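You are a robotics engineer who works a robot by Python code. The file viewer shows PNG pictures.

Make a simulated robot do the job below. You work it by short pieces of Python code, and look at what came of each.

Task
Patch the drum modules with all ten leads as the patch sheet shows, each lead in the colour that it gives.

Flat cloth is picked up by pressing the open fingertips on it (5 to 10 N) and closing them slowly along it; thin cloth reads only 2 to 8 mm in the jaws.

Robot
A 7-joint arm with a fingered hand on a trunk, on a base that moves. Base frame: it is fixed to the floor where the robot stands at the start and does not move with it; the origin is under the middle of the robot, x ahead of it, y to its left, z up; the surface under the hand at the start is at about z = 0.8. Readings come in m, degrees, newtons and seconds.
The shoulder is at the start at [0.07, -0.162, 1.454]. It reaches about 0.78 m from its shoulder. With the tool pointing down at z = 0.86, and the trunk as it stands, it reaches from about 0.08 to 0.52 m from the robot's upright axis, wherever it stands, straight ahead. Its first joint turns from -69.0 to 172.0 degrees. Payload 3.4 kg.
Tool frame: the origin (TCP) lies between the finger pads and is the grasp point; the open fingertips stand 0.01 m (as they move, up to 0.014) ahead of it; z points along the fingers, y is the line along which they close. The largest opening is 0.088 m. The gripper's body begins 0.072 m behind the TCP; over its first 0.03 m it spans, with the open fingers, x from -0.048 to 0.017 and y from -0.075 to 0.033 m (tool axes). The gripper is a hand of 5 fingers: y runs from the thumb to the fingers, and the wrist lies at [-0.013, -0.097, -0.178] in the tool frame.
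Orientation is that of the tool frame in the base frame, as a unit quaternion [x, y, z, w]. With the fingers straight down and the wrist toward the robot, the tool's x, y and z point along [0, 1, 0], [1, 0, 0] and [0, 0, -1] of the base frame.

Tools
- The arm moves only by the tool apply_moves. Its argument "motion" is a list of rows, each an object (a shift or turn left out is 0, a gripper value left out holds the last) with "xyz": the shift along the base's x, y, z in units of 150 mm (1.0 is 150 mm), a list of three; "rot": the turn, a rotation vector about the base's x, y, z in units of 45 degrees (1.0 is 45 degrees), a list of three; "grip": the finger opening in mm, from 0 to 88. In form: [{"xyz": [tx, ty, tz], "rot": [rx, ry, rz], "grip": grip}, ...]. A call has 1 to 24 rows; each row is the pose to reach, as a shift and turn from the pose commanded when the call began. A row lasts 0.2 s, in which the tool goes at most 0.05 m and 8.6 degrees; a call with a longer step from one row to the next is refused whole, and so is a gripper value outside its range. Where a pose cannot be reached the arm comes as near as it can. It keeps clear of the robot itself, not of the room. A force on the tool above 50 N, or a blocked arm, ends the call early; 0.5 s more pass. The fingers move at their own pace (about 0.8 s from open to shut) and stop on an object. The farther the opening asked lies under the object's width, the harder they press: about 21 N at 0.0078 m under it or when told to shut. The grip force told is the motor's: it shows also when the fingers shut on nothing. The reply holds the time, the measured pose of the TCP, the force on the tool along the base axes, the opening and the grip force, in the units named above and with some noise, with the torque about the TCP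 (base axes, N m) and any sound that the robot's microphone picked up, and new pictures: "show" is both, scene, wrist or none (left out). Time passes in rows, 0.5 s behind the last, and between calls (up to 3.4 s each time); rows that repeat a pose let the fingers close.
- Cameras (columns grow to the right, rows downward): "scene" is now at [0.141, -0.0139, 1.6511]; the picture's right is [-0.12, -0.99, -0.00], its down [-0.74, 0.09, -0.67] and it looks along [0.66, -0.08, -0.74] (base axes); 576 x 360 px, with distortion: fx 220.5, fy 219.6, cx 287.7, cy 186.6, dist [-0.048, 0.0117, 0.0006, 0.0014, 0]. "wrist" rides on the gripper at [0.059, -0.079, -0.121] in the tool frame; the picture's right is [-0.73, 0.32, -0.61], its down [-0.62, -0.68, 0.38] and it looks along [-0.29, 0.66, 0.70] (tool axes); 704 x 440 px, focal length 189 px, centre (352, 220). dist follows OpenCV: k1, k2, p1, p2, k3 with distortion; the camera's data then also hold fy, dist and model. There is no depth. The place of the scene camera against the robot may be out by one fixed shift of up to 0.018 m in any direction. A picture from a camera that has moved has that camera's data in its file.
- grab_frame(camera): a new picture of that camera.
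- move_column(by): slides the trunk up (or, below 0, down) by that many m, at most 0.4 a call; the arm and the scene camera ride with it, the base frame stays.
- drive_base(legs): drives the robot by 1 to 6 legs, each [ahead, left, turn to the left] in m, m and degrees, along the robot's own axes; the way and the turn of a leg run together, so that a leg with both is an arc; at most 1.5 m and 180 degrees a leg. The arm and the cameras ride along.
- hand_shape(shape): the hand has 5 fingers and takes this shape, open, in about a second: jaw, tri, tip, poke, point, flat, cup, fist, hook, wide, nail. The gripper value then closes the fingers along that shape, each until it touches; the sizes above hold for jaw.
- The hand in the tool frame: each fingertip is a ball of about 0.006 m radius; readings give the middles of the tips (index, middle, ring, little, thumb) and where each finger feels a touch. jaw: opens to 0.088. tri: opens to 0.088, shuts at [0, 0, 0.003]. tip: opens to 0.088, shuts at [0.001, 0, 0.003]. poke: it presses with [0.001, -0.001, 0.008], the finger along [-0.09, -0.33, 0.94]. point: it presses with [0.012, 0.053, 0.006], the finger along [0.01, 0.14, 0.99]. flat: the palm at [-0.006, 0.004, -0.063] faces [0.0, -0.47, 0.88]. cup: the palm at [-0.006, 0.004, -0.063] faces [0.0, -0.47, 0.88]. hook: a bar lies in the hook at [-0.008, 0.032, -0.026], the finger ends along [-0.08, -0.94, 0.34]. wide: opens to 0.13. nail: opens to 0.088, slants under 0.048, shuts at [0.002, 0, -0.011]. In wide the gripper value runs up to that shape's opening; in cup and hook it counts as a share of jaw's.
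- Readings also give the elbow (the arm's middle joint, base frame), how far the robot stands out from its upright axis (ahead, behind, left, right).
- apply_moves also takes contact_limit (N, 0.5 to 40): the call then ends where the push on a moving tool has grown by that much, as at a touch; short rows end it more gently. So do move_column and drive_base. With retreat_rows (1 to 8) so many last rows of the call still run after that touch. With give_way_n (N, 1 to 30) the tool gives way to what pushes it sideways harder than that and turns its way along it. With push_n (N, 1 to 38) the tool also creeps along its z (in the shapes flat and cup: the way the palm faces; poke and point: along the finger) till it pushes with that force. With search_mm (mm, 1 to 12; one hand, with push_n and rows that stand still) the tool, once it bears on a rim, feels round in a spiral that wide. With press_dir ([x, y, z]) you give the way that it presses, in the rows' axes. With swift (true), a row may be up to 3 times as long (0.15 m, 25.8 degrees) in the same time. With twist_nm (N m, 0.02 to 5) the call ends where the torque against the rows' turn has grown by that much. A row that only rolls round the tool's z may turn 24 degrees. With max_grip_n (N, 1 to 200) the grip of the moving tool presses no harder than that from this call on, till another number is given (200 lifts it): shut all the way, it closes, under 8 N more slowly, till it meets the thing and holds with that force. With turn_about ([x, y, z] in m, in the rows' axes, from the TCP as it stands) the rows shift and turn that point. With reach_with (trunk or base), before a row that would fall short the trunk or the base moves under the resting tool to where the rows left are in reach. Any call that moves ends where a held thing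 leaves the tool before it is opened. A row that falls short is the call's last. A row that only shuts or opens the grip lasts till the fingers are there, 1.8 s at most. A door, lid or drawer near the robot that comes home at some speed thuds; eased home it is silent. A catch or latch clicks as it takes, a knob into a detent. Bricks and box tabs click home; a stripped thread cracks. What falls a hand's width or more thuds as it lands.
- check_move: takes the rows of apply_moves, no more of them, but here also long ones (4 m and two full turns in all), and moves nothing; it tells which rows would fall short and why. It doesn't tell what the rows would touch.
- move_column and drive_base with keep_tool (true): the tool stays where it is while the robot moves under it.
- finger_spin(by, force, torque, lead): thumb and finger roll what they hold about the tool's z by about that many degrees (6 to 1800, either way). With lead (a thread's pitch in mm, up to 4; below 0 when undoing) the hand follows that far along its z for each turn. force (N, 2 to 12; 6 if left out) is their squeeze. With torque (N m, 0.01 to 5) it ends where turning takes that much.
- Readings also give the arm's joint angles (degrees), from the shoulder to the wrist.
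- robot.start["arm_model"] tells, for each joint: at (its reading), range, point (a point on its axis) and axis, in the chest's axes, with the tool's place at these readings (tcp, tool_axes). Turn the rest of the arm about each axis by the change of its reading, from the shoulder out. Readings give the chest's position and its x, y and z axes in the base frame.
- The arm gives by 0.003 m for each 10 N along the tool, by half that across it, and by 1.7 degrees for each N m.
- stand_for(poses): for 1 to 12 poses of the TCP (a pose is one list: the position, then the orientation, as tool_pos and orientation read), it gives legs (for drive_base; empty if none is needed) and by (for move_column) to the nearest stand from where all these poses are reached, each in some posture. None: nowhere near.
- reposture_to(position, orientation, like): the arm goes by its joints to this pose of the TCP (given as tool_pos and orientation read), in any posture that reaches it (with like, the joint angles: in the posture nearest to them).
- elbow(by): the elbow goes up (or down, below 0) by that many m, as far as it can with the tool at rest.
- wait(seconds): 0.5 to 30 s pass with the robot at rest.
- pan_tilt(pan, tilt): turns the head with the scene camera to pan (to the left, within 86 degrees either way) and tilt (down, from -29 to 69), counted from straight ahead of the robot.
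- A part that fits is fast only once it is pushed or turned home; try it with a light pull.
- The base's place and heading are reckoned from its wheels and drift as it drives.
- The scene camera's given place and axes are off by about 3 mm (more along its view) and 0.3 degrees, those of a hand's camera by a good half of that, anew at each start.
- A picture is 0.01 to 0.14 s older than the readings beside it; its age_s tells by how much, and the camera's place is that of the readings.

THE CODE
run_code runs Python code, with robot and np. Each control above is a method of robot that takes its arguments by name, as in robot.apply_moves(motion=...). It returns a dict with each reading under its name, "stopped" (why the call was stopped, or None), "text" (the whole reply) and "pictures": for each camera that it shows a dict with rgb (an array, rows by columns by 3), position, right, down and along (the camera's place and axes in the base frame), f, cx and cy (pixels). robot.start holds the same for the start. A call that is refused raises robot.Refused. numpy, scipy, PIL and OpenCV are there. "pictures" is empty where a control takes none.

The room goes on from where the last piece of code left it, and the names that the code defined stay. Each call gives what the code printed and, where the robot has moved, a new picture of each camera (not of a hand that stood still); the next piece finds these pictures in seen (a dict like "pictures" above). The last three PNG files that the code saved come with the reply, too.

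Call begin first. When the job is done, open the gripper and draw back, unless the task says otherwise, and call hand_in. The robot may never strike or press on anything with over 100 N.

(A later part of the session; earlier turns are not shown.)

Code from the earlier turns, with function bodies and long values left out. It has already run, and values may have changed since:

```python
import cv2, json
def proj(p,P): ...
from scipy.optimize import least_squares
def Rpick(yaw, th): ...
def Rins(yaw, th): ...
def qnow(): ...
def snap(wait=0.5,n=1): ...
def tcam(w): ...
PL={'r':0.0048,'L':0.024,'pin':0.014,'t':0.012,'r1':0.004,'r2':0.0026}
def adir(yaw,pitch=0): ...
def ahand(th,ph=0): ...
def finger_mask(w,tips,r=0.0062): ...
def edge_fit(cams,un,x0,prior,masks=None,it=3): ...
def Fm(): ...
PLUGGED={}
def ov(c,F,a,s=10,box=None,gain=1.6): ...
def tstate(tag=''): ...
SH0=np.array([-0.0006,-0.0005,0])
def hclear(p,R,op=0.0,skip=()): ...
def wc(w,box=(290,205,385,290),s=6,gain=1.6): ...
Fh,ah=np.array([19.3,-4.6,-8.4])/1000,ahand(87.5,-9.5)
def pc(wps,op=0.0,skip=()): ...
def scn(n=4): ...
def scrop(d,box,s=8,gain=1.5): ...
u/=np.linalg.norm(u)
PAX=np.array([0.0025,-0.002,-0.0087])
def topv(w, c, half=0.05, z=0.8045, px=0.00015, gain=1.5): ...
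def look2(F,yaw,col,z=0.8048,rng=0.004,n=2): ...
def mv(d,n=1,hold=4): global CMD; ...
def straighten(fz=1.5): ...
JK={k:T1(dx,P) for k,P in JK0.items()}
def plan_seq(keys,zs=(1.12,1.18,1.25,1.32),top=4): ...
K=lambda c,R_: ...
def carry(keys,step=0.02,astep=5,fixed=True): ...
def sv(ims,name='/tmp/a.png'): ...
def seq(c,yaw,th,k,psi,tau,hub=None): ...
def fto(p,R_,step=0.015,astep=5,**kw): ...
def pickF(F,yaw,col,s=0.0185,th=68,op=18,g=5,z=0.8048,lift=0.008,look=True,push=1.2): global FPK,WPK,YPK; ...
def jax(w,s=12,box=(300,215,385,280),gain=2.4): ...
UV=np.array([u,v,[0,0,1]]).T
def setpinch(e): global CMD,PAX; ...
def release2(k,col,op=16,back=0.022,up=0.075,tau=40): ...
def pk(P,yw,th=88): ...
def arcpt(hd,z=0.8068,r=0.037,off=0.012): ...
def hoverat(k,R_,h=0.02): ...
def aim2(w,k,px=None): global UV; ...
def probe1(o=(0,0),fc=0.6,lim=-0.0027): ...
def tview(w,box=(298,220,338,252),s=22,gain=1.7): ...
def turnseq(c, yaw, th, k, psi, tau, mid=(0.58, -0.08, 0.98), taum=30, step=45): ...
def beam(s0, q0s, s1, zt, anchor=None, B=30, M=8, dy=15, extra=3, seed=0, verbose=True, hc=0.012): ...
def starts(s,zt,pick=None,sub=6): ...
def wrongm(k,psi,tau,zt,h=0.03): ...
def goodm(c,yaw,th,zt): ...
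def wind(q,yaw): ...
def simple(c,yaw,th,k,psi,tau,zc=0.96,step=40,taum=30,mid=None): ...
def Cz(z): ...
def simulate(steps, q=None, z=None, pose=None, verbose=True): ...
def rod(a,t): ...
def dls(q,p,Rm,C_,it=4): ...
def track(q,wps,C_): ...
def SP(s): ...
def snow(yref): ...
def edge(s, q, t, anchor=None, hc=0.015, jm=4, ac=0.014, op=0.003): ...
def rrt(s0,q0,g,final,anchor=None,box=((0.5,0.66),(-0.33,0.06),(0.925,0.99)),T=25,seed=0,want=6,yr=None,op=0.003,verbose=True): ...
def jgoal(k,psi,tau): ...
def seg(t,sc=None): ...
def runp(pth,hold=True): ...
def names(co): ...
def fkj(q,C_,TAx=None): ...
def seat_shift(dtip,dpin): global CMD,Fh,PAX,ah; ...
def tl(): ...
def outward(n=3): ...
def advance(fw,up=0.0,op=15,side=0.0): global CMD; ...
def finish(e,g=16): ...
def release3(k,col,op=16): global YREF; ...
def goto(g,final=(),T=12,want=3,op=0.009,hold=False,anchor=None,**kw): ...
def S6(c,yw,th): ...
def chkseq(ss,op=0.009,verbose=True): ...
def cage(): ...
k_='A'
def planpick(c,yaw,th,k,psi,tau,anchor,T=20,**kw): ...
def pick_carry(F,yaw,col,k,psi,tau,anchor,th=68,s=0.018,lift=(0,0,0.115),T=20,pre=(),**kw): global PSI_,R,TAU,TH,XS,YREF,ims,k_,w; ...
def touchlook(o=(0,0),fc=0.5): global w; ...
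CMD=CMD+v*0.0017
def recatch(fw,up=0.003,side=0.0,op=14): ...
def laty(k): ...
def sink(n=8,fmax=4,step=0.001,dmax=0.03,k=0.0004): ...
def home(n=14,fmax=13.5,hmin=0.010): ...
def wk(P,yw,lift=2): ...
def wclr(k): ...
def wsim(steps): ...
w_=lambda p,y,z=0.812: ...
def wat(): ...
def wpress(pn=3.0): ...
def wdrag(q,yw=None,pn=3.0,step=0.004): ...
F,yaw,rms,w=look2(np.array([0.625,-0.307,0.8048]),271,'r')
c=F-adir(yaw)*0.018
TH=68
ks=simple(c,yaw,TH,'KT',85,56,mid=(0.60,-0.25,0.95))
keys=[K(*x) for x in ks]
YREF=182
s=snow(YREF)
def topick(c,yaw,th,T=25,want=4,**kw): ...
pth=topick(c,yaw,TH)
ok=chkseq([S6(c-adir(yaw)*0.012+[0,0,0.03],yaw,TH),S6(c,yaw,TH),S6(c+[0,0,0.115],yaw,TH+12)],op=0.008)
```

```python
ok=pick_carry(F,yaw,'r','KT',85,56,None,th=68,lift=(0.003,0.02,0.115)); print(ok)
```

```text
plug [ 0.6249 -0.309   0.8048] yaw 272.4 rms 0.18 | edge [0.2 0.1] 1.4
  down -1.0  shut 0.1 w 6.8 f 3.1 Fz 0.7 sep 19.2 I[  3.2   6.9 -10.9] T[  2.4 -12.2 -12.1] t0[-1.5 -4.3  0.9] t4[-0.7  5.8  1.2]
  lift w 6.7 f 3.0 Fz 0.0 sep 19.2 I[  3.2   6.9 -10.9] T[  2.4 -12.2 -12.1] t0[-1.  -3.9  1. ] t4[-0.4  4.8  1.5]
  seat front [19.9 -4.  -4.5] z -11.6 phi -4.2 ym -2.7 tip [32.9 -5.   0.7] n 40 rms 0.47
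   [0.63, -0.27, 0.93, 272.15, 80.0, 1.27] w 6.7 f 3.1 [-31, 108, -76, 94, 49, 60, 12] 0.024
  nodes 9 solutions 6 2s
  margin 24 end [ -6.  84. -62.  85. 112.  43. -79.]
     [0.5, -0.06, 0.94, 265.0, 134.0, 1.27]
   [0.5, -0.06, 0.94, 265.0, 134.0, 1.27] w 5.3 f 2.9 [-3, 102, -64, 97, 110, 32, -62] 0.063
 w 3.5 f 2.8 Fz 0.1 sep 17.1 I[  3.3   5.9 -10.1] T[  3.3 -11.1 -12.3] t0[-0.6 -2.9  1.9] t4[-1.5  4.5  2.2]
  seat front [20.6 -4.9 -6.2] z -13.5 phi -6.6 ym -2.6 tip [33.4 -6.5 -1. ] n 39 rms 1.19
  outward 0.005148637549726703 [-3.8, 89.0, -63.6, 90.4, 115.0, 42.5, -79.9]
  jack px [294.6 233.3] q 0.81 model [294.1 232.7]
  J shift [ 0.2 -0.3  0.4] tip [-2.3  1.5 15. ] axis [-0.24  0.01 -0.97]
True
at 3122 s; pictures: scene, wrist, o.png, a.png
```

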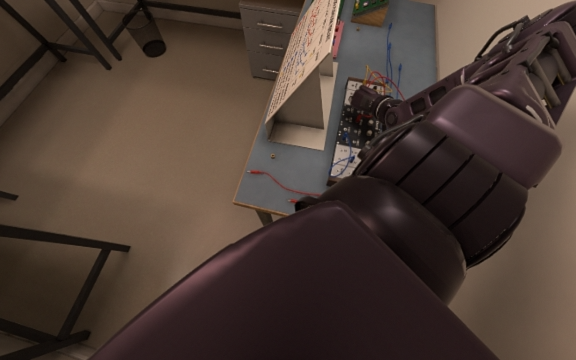

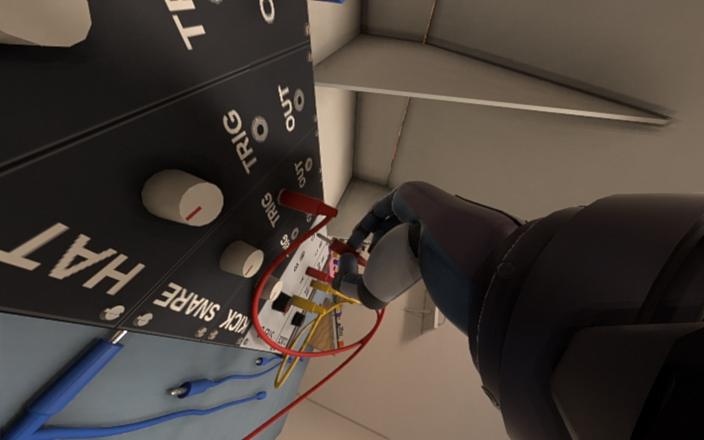

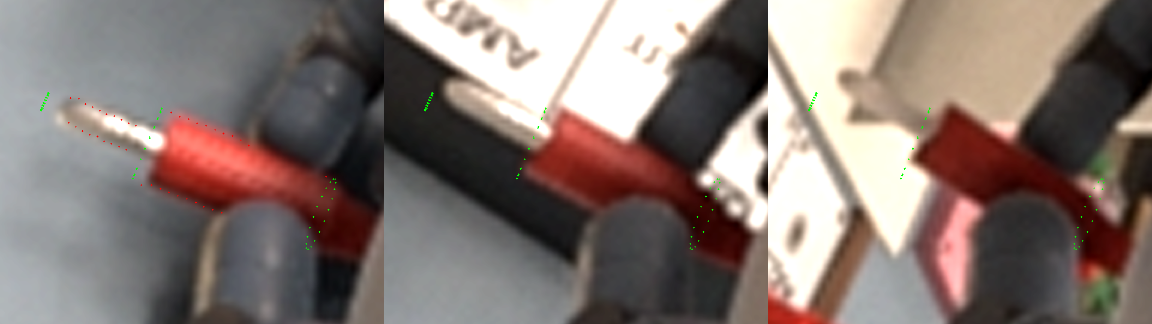

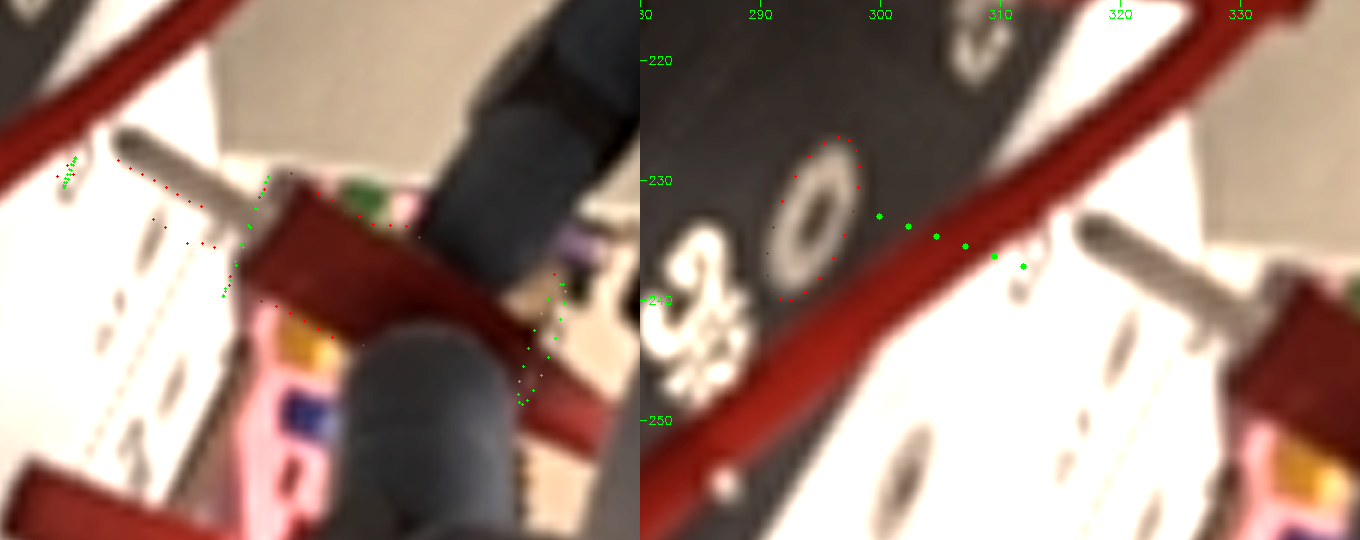

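```python
def seatT(w,x0=None,ph=-5,pts=None,verbose=True):
    # x = (front x, z of the axis at the pinch, theta); phi has a prior
    global Fh,ah,PAX,XT
    c=tcam(w); T=np.array(w['tips'])[[0,4]]; m=finger_mask(w,T); ym=T[:,1].mean(); x0=np.array(XT if x0 is None else x0,float)
    def un(x): a=ahand(x[2],ph); return np.array([0.0025,ym,x[1]/1000])+a*x[0]/1000,a
    if pts is not None:
        x0=least_squares(lambda x:np.r_[proj(c,un(x)[0]+un(x)[1]*0.0138)[0]-pts[0],proj(c,un(x)[0])[0]-pts[1]],x0).x; print('  from points',np.round(x0,1))
    x,ob,s=edge_fit([c],un,x0,lambda y:(y-x0)/[3,3,10],[m],it=5); XT=x; Fh,ah=un(x); PAX=np.array([0.0025,ym,x[1]/1000])
    if verbose: print('  seat s %.1f z %.1f theta %.1f ym %.1f'%(*x,ym*1000),'tip',np.round((Fh+ah*0.014)*1000,1),'n',ob[0][2].sum(),'rms %.2f'%(np.sqrt(np.mean(s.fun**2))))
    im=ov(c,Fh,ah,s=10,box=(305,220,369,274))
    for q in ((ob[0][0][ob[0][2]]-[305,220])*10).astype(int): cv2.circle(im,tuple(q),1,(255,0,0),-1)
    return im
w=snap(n=3); tstate(); im=seatT(w,(17,-9,80),pts=((316.3,233.6),(331.5,243.0))); aim2(w,k_); sv([im,tview(w,box=(280,215,340,260),s=12)])
for tau in (56,60,64): print(tau,hclear(*K(JK[k_]+[0,0,0.029],Rins(85,tau)),0.003,skip=(k_,)))
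```

```text
w 3.5 f 2.9 Fz -0.1 sep 17.1 I[  3.3   5.9 -10.1] T[  3.3 -11.1 -12.3] t0[ 0.  -2.7  1.1] t4[-1.5  4.3  2.5]
  from points [17.3 -8.  87.5]
  seat s 18.6 z -8.9 theta 86.4 ym -2.6 tip [34.9 -5.4 -6.9] n 49 rms 0.94
  jack px [294.6 233.3] q 0.80 model [294.1 232.7]
  J shift [ 0.2 -0.3  0.4] tip [-6.6  5.4 17.1] axis [-0.48  0.19 -0.86]
56 (0.0135, 'knob')
60 (0.0133, 'knob')
64 (0.0041, 'case')
at 3128 s; pictures: scene, wrist, a.png
```

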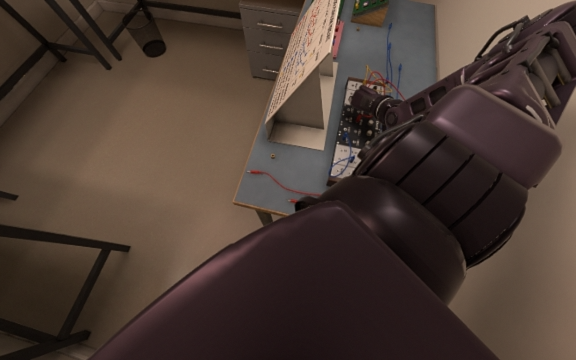

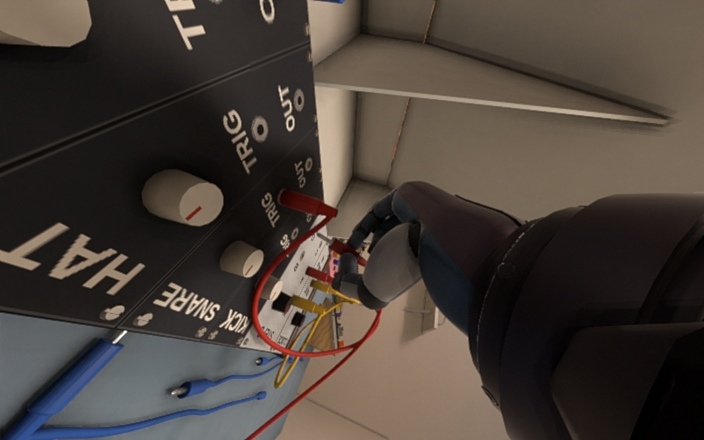

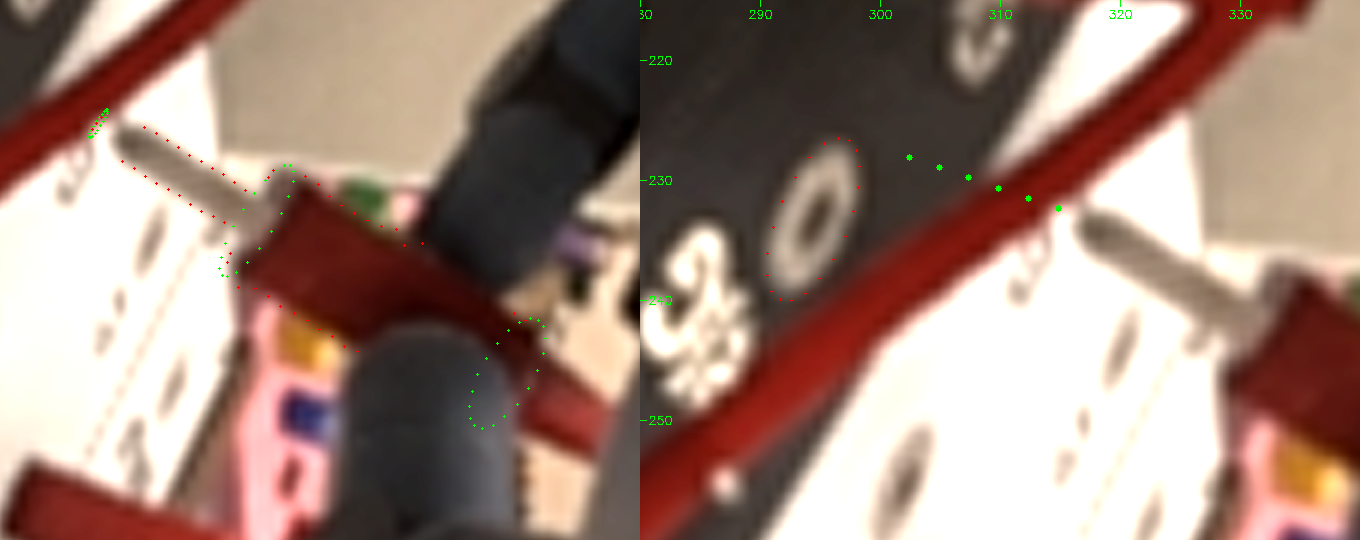

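```python
import inspect
import dis
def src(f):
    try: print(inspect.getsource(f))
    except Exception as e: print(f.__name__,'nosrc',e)
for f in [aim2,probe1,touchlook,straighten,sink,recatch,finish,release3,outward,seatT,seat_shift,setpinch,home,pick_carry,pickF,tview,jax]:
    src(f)
```

```text
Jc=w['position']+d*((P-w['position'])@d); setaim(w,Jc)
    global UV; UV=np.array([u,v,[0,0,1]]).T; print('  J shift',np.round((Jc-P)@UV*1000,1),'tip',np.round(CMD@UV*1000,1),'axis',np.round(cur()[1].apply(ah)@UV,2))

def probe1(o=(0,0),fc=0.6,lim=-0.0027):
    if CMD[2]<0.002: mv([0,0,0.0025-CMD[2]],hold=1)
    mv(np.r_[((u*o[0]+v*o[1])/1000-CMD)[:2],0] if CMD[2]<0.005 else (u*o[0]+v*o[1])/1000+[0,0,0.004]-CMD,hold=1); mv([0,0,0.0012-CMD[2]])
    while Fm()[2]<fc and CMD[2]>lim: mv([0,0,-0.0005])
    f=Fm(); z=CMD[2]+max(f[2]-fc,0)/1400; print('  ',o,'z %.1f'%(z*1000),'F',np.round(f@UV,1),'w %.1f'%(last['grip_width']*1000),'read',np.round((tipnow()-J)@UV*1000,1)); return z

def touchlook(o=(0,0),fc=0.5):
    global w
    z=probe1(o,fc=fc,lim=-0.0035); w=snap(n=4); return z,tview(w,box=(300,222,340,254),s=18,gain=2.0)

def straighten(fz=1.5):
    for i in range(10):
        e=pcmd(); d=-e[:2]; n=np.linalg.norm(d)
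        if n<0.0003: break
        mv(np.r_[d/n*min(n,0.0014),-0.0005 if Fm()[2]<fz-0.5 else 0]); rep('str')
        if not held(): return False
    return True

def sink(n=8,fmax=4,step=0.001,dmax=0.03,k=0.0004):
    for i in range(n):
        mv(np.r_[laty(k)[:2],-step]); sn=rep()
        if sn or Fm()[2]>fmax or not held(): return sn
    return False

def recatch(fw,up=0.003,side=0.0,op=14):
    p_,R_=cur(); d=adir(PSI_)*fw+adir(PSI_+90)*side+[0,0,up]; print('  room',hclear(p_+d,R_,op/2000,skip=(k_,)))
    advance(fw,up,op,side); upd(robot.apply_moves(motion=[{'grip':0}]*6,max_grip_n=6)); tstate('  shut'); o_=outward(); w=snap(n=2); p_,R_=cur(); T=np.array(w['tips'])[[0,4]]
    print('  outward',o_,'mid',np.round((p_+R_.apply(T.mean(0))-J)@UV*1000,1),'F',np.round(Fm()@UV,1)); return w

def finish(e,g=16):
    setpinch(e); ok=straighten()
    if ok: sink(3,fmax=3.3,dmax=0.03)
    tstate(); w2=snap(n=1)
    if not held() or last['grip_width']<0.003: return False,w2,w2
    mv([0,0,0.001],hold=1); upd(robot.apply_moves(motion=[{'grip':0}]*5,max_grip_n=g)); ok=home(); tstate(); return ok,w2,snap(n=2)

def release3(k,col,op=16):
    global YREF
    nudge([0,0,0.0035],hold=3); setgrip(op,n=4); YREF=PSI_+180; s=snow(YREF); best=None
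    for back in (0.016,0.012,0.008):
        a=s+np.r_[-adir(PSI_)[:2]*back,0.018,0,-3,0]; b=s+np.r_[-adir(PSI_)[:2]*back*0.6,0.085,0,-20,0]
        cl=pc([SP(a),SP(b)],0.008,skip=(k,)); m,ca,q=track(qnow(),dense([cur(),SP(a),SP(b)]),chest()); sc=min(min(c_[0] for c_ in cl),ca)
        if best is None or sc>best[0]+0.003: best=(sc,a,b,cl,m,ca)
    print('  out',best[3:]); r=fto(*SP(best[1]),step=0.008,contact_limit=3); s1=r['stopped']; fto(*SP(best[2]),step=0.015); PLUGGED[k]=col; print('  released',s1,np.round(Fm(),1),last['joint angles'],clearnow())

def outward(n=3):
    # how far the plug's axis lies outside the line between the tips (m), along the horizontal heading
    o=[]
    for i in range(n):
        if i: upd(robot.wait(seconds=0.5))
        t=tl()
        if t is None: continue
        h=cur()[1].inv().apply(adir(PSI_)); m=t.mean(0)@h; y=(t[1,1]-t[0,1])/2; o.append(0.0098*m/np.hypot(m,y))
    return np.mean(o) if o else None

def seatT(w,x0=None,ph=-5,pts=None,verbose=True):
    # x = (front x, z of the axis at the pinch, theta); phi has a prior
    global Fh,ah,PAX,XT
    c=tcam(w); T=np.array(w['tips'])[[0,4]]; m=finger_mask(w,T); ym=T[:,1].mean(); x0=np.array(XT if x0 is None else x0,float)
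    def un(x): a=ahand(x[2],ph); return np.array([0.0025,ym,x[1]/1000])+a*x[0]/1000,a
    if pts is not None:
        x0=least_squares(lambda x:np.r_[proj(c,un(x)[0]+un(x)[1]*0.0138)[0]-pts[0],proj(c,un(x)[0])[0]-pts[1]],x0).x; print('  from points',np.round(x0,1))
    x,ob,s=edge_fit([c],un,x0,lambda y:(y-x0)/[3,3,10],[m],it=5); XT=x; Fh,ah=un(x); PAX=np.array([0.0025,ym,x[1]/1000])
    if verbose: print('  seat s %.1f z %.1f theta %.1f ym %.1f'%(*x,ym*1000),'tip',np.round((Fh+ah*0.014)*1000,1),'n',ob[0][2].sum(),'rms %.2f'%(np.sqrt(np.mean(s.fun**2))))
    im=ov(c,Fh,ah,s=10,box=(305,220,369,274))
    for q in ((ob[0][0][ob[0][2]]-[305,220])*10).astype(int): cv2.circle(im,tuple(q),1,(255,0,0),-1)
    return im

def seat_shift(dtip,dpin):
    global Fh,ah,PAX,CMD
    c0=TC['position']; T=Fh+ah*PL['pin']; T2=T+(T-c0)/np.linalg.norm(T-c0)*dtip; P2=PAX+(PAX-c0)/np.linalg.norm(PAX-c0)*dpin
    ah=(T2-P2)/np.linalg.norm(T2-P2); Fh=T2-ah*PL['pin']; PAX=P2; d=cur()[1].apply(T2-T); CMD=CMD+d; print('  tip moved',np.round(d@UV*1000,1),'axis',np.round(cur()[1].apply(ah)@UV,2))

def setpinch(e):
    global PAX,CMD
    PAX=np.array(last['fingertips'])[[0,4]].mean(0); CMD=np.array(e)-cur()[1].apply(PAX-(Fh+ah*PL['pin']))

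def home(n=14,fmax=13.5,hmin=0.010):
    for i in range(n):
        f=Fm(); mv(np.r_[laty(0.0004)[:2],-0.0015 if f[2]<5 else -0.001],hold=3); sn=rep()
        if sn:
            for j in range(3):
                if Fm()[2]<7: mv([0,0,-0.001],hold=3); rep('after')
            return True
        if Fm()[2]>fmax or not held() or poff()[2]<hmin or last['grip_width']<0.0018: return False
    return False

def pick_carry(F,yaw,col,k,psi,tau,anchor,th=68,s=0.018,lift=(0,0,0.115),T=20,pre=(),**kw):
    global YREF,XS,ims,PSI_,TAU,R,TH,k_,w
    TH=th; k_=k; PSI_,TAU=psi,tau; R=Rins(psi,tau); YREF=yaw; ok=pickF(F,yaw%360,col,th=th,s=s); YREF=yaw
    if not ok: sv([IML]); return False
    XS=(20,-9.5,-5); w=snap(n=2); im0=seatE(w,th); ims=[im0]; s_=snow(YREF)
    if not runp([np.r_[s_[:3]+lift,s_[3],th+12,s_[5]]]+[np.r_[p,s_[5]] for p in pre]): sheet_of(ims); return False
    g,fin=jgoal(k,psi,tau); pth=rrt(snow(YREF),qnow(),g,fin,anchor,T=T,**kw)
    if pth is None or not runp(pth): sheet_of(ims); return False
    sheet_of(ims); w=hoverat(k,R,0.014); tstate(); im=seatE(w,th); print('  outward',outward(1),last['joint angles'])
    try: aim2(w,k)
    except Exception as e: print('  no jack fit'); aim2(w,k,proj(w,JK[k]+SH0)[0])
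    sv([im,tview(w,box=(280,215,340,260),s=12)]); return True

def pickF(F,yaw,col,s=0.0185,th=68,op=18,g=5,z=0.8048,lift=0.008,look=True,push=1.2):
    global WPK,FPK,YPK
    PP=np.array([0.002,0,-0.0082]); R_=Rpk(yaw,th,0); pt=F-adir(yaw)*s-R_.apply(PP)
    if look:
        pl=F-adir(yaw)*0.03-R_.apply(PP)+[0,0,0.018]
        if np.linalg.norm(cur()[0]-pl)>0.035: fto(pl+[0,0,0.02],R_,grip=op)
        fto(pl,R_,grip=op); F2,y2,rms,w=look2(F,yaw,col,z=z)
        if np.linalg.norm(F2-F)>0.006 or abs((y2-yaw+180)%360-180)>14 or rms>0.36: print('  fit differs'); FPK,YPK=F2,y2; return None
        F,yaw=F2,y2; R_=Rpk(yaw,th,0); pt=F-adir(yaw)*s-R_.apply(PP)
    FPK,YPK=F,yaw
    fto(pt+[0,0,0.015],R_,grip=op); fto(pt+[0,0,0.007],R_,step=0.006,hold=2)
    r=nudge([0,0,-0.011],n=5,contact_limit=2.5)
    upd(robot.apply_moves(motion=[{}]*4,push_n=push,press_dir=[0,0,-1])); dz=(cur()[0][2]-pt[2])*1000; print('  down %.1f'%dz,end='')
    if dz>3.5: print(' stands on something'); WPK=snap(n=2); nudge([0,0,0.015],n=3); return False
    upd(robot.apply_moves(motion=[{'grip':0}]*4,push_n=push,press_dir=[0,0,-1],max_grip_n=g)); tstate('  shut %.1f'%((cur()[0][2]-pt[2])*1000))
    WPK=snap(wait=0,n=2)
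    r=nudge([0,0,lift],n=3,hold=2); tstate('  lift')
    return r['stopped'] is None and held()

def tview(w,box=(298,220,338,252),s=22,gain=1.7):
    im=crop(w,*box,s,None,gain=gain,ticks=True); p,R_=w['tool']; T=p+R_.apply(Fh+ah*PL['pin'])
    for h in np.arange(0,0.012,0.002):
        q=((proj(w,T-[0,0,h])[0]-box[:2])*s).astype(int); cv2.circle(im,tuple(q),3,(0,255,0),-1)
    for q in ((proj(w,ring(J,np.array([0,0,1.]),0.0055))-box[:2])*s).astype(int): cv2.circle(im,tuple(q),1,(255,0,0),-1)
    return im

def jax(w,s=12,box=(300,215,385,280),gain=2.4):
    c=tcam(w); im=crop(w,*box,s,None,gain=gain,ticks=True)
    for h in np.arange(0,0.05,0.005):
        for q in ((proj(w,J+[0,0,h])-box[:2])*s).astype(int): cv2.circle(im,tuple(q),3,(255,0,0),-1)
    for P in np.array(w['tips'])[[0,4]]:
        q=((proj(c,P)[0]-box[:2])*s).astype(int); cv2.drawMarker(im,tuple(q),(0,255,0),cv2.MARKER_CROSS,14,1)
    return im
at 3128 s; pictures: none, as the robot has not moved
```

```python
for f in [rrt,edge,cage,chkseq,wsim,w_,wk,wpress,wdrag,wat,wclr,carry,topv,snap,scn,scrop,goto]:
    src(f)
print(PL, PLUGGED, SH0)
w=snap(n=3); sv([wc(w),tview(w,box=(290,215,345,260),s=12)])
from PIL import Image
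d=scn(); Image.fromarray(d['rgb']).resize((1152,720),Image.LANCZOS).save('/tmp/s.png')
```

```text
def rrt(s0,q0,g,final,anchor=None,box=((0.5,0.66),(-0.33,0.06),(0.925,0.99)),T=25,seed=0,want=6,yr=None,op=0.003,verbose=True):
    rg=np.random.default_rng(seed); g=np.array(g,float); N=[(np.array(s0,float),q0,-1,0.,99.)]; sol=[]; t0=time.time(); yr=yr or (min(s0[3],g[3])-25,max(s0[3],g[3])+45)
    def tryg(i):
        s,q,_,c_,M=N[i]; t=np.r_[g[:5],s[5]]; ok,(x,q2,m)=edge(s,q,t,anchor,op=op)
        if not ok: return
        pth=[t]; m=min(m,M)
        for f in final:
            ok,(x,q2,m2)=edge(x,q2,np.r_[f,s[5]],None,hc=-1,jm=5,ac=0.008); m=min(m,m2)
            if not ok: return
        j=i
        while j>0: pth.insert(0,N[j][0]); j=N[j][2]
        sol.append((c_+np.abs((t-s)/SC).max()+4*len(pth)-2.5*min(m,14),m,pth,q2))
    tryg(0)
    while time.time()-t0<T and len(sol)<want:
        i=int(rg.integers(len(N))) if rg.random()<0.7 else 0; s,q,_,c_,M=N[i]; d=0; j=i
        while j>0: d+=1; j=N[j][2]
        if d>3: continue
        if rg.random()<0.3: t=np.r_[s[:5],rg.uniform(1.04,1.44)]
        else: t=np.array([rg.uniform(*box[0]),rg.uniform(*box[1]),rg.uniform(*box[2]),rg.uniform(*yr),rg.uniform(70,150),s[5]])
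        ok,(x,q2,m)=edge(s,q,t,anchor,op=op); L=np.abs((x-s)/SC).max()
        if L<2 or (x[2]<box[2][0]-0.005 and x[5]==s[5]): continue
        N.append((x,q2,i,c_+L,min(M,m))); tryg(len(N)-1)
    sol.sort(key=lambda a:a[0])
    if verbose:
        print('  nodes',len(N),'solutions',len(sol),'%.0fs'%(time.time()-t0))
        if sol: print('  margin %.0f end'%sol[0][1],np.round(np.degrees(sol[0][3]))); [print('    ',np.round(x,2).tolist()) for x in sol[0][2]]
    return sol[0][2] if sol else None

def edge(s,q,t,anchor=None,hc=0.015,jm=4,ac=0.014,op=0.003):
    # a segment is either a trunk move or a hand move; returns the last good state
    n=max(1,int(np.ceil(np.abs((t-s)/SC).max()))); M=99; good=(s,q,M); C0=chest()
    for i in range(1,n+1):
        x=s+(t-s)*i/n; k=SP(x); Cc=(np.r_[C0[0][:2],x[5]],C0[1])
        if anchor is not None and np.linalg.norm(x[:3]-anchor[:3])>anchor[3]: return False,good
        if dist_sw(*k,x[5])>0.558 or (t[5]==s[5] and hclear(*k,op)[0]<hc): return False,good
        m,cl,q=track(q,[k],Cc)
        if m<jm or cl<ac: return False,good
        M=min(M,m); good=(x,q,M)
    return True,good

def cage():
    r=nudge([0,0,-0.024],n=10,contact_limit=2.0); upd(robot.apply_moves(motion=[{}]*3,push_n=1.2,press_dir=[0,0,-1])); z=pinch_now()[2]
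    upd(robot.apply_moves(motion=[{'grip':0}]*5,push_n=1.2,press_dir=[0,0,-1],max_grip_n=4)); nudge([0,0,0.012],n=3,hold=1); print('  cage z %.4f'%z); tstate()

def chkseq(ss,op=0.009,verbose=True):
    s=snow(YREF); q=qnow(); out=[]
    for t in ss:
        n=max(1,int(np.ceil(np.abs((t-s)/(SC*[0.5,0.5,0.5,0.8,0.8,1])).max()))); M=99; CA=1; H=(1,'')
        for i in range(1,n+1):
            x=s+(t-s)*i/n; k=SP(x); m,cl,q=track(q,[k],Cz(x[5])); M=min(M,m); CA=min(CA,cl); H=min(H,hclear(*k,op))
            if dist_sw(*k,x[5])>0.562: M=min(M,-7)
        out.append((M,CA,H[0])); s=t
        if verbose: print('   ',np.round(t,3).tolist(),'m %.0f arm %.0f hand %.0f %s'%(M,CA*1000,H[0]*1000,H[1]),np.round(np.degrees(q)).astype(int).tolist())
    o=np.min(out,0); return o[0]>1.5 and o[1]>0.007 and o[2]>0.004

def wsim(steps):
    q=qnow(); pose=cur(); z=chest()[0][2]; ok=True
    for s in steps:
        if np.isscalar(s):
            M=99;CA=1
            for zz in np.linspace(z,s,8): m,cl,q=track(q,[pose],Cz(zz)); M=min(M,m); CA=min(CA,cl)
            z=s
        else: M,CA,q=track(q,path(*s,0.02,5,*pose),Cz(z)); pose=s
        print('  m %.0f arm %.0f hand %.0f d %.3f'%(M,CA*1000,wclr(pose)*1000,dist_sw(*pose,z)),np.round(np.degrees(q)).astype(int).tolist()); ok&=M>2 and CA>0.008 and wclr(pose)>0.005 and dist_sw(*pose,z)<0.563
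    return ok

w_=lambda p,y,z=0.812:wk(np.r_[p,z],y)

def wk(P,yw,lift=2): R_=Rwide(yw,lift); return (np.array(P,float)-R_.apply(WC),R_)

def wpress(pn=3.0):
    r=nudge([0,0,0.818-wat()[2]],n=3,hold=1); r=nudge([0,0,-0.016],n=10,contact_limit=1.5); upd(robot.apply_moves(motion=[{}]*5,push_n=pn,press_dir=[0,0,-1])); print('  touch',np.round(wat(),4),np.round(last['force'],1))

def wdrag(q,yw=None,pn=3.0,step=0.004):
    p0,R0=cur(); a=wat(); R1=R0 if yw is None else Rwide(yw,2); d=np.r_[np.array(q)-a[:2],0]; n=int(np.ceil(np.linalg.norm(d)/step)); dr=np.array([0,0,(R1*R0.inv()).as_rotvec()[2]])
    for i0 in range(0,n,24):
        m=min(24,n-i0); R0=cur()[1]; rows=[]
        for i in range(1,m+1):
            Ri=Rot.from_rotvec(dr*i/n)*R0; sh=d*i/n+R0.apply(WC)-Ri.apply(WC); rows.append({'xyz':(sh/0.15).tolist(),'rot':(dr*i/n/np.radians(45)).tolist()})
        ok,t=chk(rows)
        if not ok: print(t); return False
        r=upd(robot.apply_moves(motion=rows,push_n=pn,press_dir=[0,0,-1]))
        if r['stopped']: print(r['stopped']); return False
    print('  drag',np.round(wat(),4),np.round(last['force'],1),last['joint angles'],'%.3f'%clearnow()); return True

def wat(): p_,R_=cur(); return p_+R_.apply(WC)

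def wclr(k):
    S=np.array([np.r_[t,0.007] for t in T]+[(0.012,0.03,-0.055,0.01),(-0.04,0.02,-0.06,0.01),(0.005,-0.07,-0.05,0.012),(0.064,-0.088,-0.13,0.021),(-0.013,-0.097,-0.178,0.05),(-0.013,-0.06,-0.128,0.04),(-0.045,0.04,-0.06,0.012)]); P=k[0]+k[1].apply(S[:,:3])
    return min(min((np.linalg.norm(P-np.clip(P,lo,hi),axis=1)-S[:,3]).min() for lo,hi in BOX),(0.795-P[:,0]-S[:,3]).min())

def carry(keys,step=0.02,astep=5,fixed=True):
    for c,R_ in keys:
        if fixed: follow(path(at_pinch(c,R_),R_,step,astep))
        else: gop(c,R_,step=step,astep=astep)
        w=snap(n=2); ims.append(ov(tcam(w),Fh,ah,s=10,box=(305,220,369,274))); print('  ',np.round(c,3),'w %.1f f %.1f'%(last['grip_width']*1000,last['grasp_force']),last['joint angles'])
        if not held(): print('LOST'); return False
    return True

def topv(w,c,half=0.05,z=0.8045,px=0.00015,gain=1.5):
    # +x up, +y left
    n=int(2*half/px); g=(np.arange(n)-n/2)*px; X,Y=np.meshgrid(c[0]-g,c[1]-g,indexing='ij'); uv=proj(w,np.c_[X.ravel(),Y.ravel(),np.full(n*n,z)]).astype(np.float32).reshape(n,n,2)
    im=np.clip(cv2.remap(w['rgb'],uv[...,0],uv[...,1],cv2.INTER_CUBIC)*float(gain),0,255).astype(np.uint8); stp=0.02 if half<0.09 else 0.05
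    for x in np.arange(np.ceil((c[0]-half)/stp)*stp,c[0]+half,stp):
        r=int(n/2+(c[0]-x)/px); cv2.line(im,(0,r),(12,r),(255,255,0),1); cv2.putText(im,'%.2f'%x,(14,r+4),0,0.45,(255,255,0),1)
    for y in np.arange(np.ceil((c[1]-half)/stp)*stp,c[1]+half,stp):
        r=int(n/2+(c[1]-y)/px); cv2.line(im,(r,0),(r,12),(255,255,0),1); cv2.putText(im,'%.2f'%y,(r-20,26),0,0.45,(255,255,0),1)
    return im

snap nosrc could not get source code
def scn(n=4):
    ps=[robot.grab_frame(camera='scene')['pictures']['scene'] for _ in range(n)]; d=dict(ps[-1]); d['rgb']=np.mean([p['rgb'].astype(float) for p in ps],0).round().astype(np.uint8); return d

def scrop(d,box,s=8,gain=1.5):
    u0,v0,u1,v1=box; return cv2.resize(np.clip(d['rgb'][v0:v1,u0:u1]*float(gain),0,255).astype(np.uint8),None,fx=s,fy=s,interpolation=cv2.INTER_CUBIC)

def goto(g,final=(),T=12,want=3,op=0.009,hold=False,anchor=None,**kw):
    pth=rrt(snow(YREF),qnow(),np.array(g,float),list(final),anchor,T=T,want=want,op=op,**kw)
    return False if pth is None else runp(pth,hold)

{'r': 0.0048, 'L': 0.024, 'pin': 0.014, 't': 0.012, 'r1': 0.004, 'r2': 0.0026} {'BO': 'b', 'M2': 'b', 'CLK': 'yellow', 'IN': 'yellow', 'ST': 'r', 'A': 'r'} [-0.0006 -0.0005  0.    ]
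at 3137 s; pictures: scene, wrist, a.png, s.png
```

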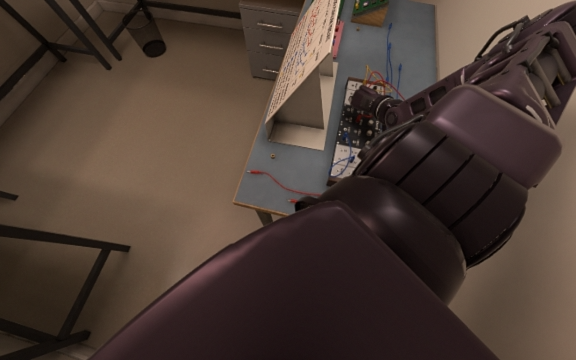

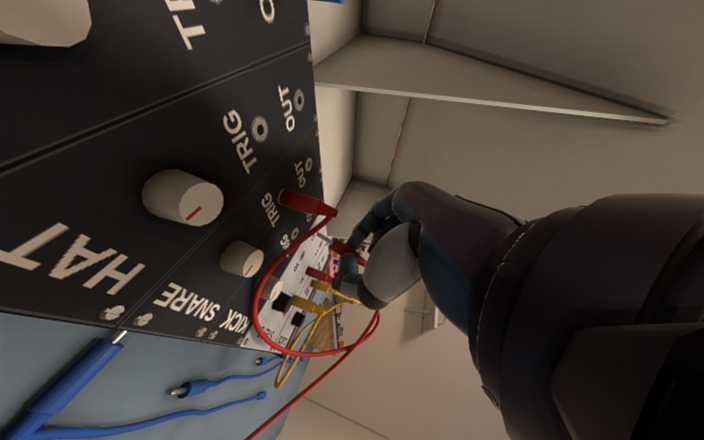

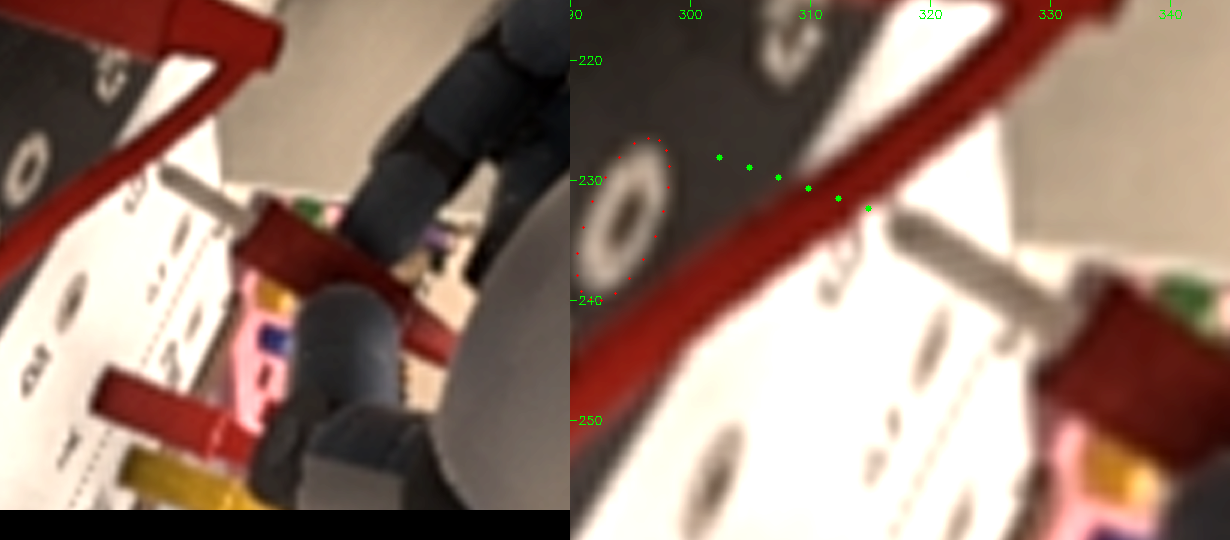

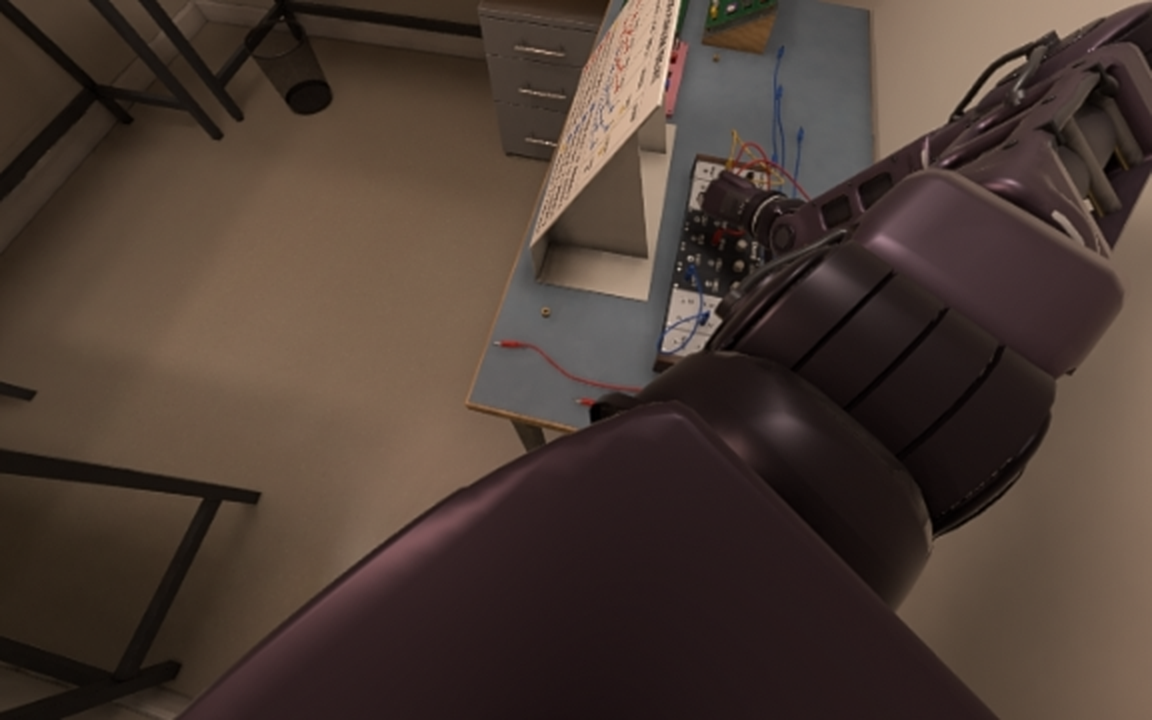

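```python
def seatP(w,pts,ph=-5,x0=(17.3,-8,87.5)):
    global Fh,ah,PAX,XT
    c=tcam(w); T_=np.array(w['tips'])[[0,4]]; ym=T_[:,1].mean()
    def un(x): a=ahand(x[2],ph); return np.array([0.0025,ym,x[1]/1000])+a*x[0]/1000,a
    s=least_squares(lambda x:np.r_[proj(c,un(x)[0]+un(x)[1]*0.0138)[0]-pts[0],proj(c,un(x)[0])[0]-pts[1]],np.array(x0,float)); x=s.x
    XT=x; Fh,ah=un(x); PAX=np.array([0.0025,ym,x[1]/1000]); print('  seat',np.round(x,1),'res',np.round(s.fun,1),'ym %.1f'%(ym*1000))
    return ov(c,Fh,ah,s=10,box=(305,220,369,274))
w=snap(n=4); im=seatP(w,((316.4,233.5),(331.5,243.0))); aim2(w,'KT'); tstate(); print(outward(2))
sv([im,tview(w,box=(285,215,345,260),s=12)])
```

```text
seat [17.3 -7.7 88.3] res [-0.  -0.1  0.   0.1] ym -2.6
  jack px [294.6 233.3] q 0.81 model [294.1 232.7]
  J shift [ 0.2 -0.3  0.4] tip [-5.9  5.1 18. ] axis [-0.5   0.21 -0.84]
 w 3.5 f 3.4 Fz -0.2 sep 17.1 I[  3.3   5.9 -10.1] T[  3.3 -11.1 -12.3] t0[-0.3 -2.8  2. ] t4[-1.4  3.2  3.2]
0.005926684794873025
at 3142 s; pictures: scene, wrist, a.png
```

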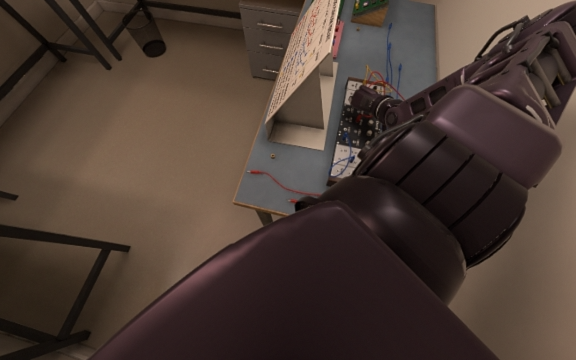

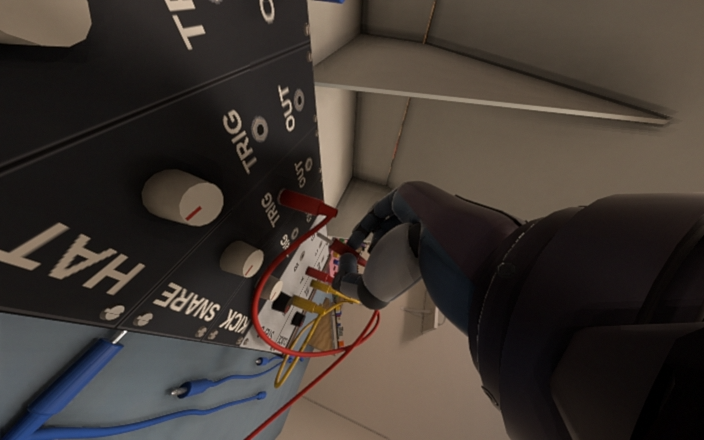

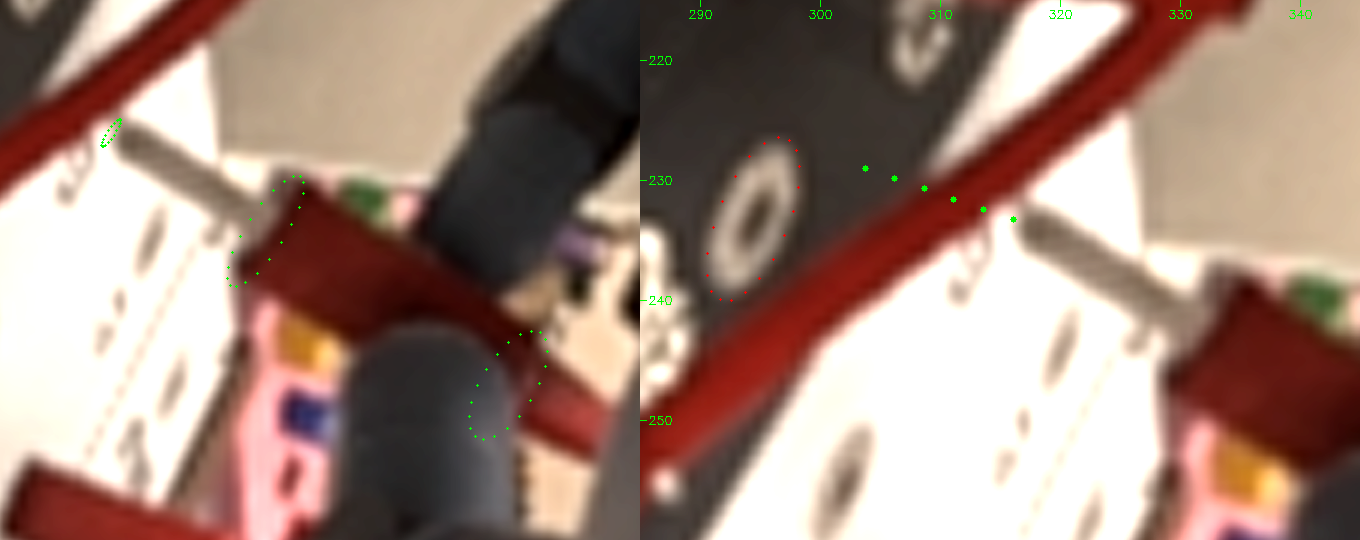

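```python
mv(np.r_[-CMD[:2],-0.004],hold=1); mv([0,0,0.005]-CMD,hold=2); w=snap(n=3); tstate(); print(Fm(),outward(1))
sv([ov(tcam(w),Fh,ah,s=10,box=(305,220,369,274)),tview(w)])
```

```text
w 3.5 f 3.0 Fz -0.6 sep 17.1 I[  3.3   5.9 -10.1] T[  3.3 -11.1 -12.3] t0[-0.5 -3.3  2.6] t4[-1.6  4.3  1.8]
[ 0.   -0.21 -0.56] 0.005250538726347722
at 3147 s; pictures: scene, wrist, a.png
```

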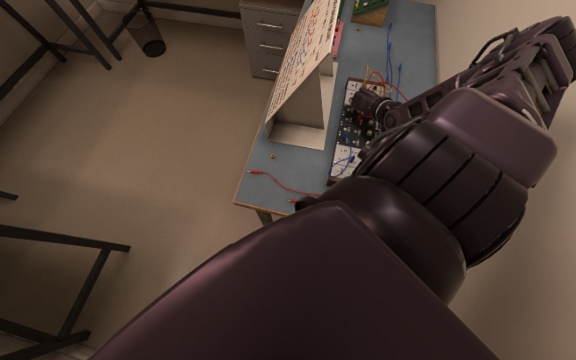

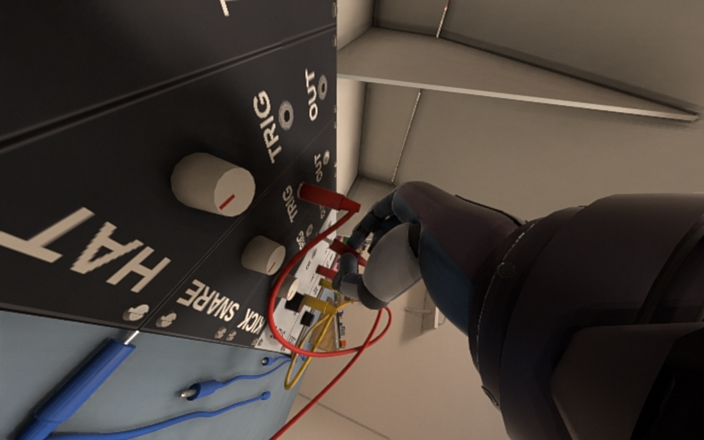

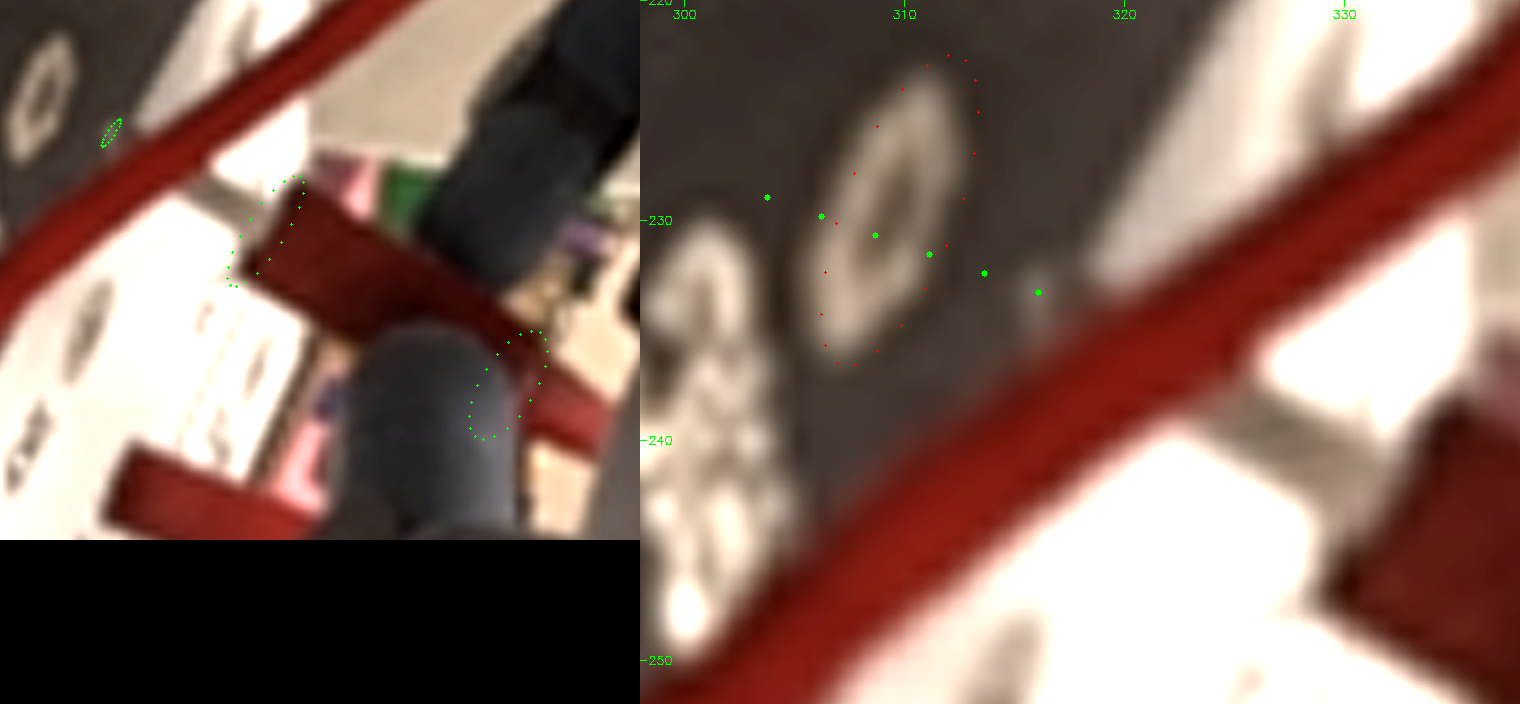

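```python
aim2(w,'KT',(309.0,229.6)); z,im=touchlook((0,0)); print(outward(1)); sv([im])
```

```text
J shift [-0.  -0.6 -0.1] tip [-0.7 -0.8  6.3] axis [-0.49  0.22 -0.84]
   (0, 0) z 1.8 F [ 0.6 -0.1  1.4] w 3.5 read [ 0.7 -0.4  0.7]
0.004246791417347327
at 3154 s; pictures: scene, wrist, a.png
```

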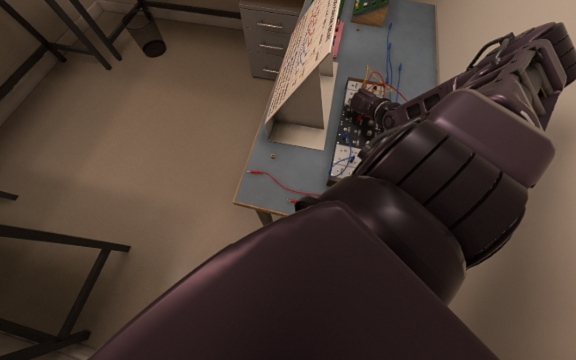

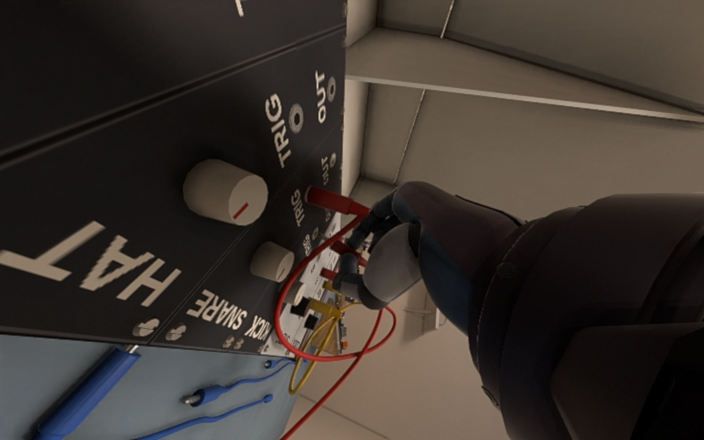

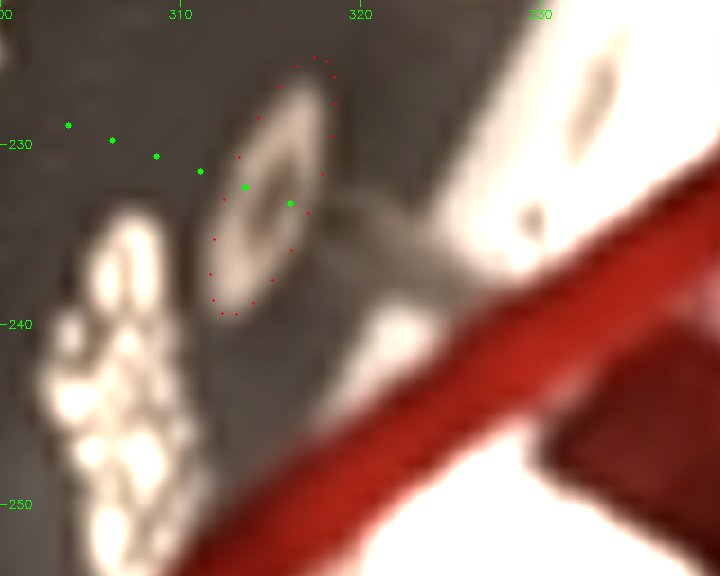

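```python
mv([0,0,0.0015],hold=3); print(np.round(Fm()@UV,1)); w1=snap(n=3); mv([0,0,0.0015],hold=3); print(np.round(Fm()@UV,1))
i1=tview(w1,box=(300,222,340,254),s=18,gain=2.0)
mv(-u*0.005,hold=3); print(np.round(Fm()@UV,1))
z,im=touchlook((-5,0)); print(outward(1)); sv([i1,im])
```

```text
[ 0.5 -0.1  0.4]
[ 0.4 -0.1 -0.1]
[-0.1 -0.4 -0. ]
   (-5, 0) z -0.6 F [ 0.5 -0.2  0.8] w 3.5 read [-4.  -0.4 -1. ]
0.006117828874075132
at 3165 s; pictures: scene, wrist, a.png
```

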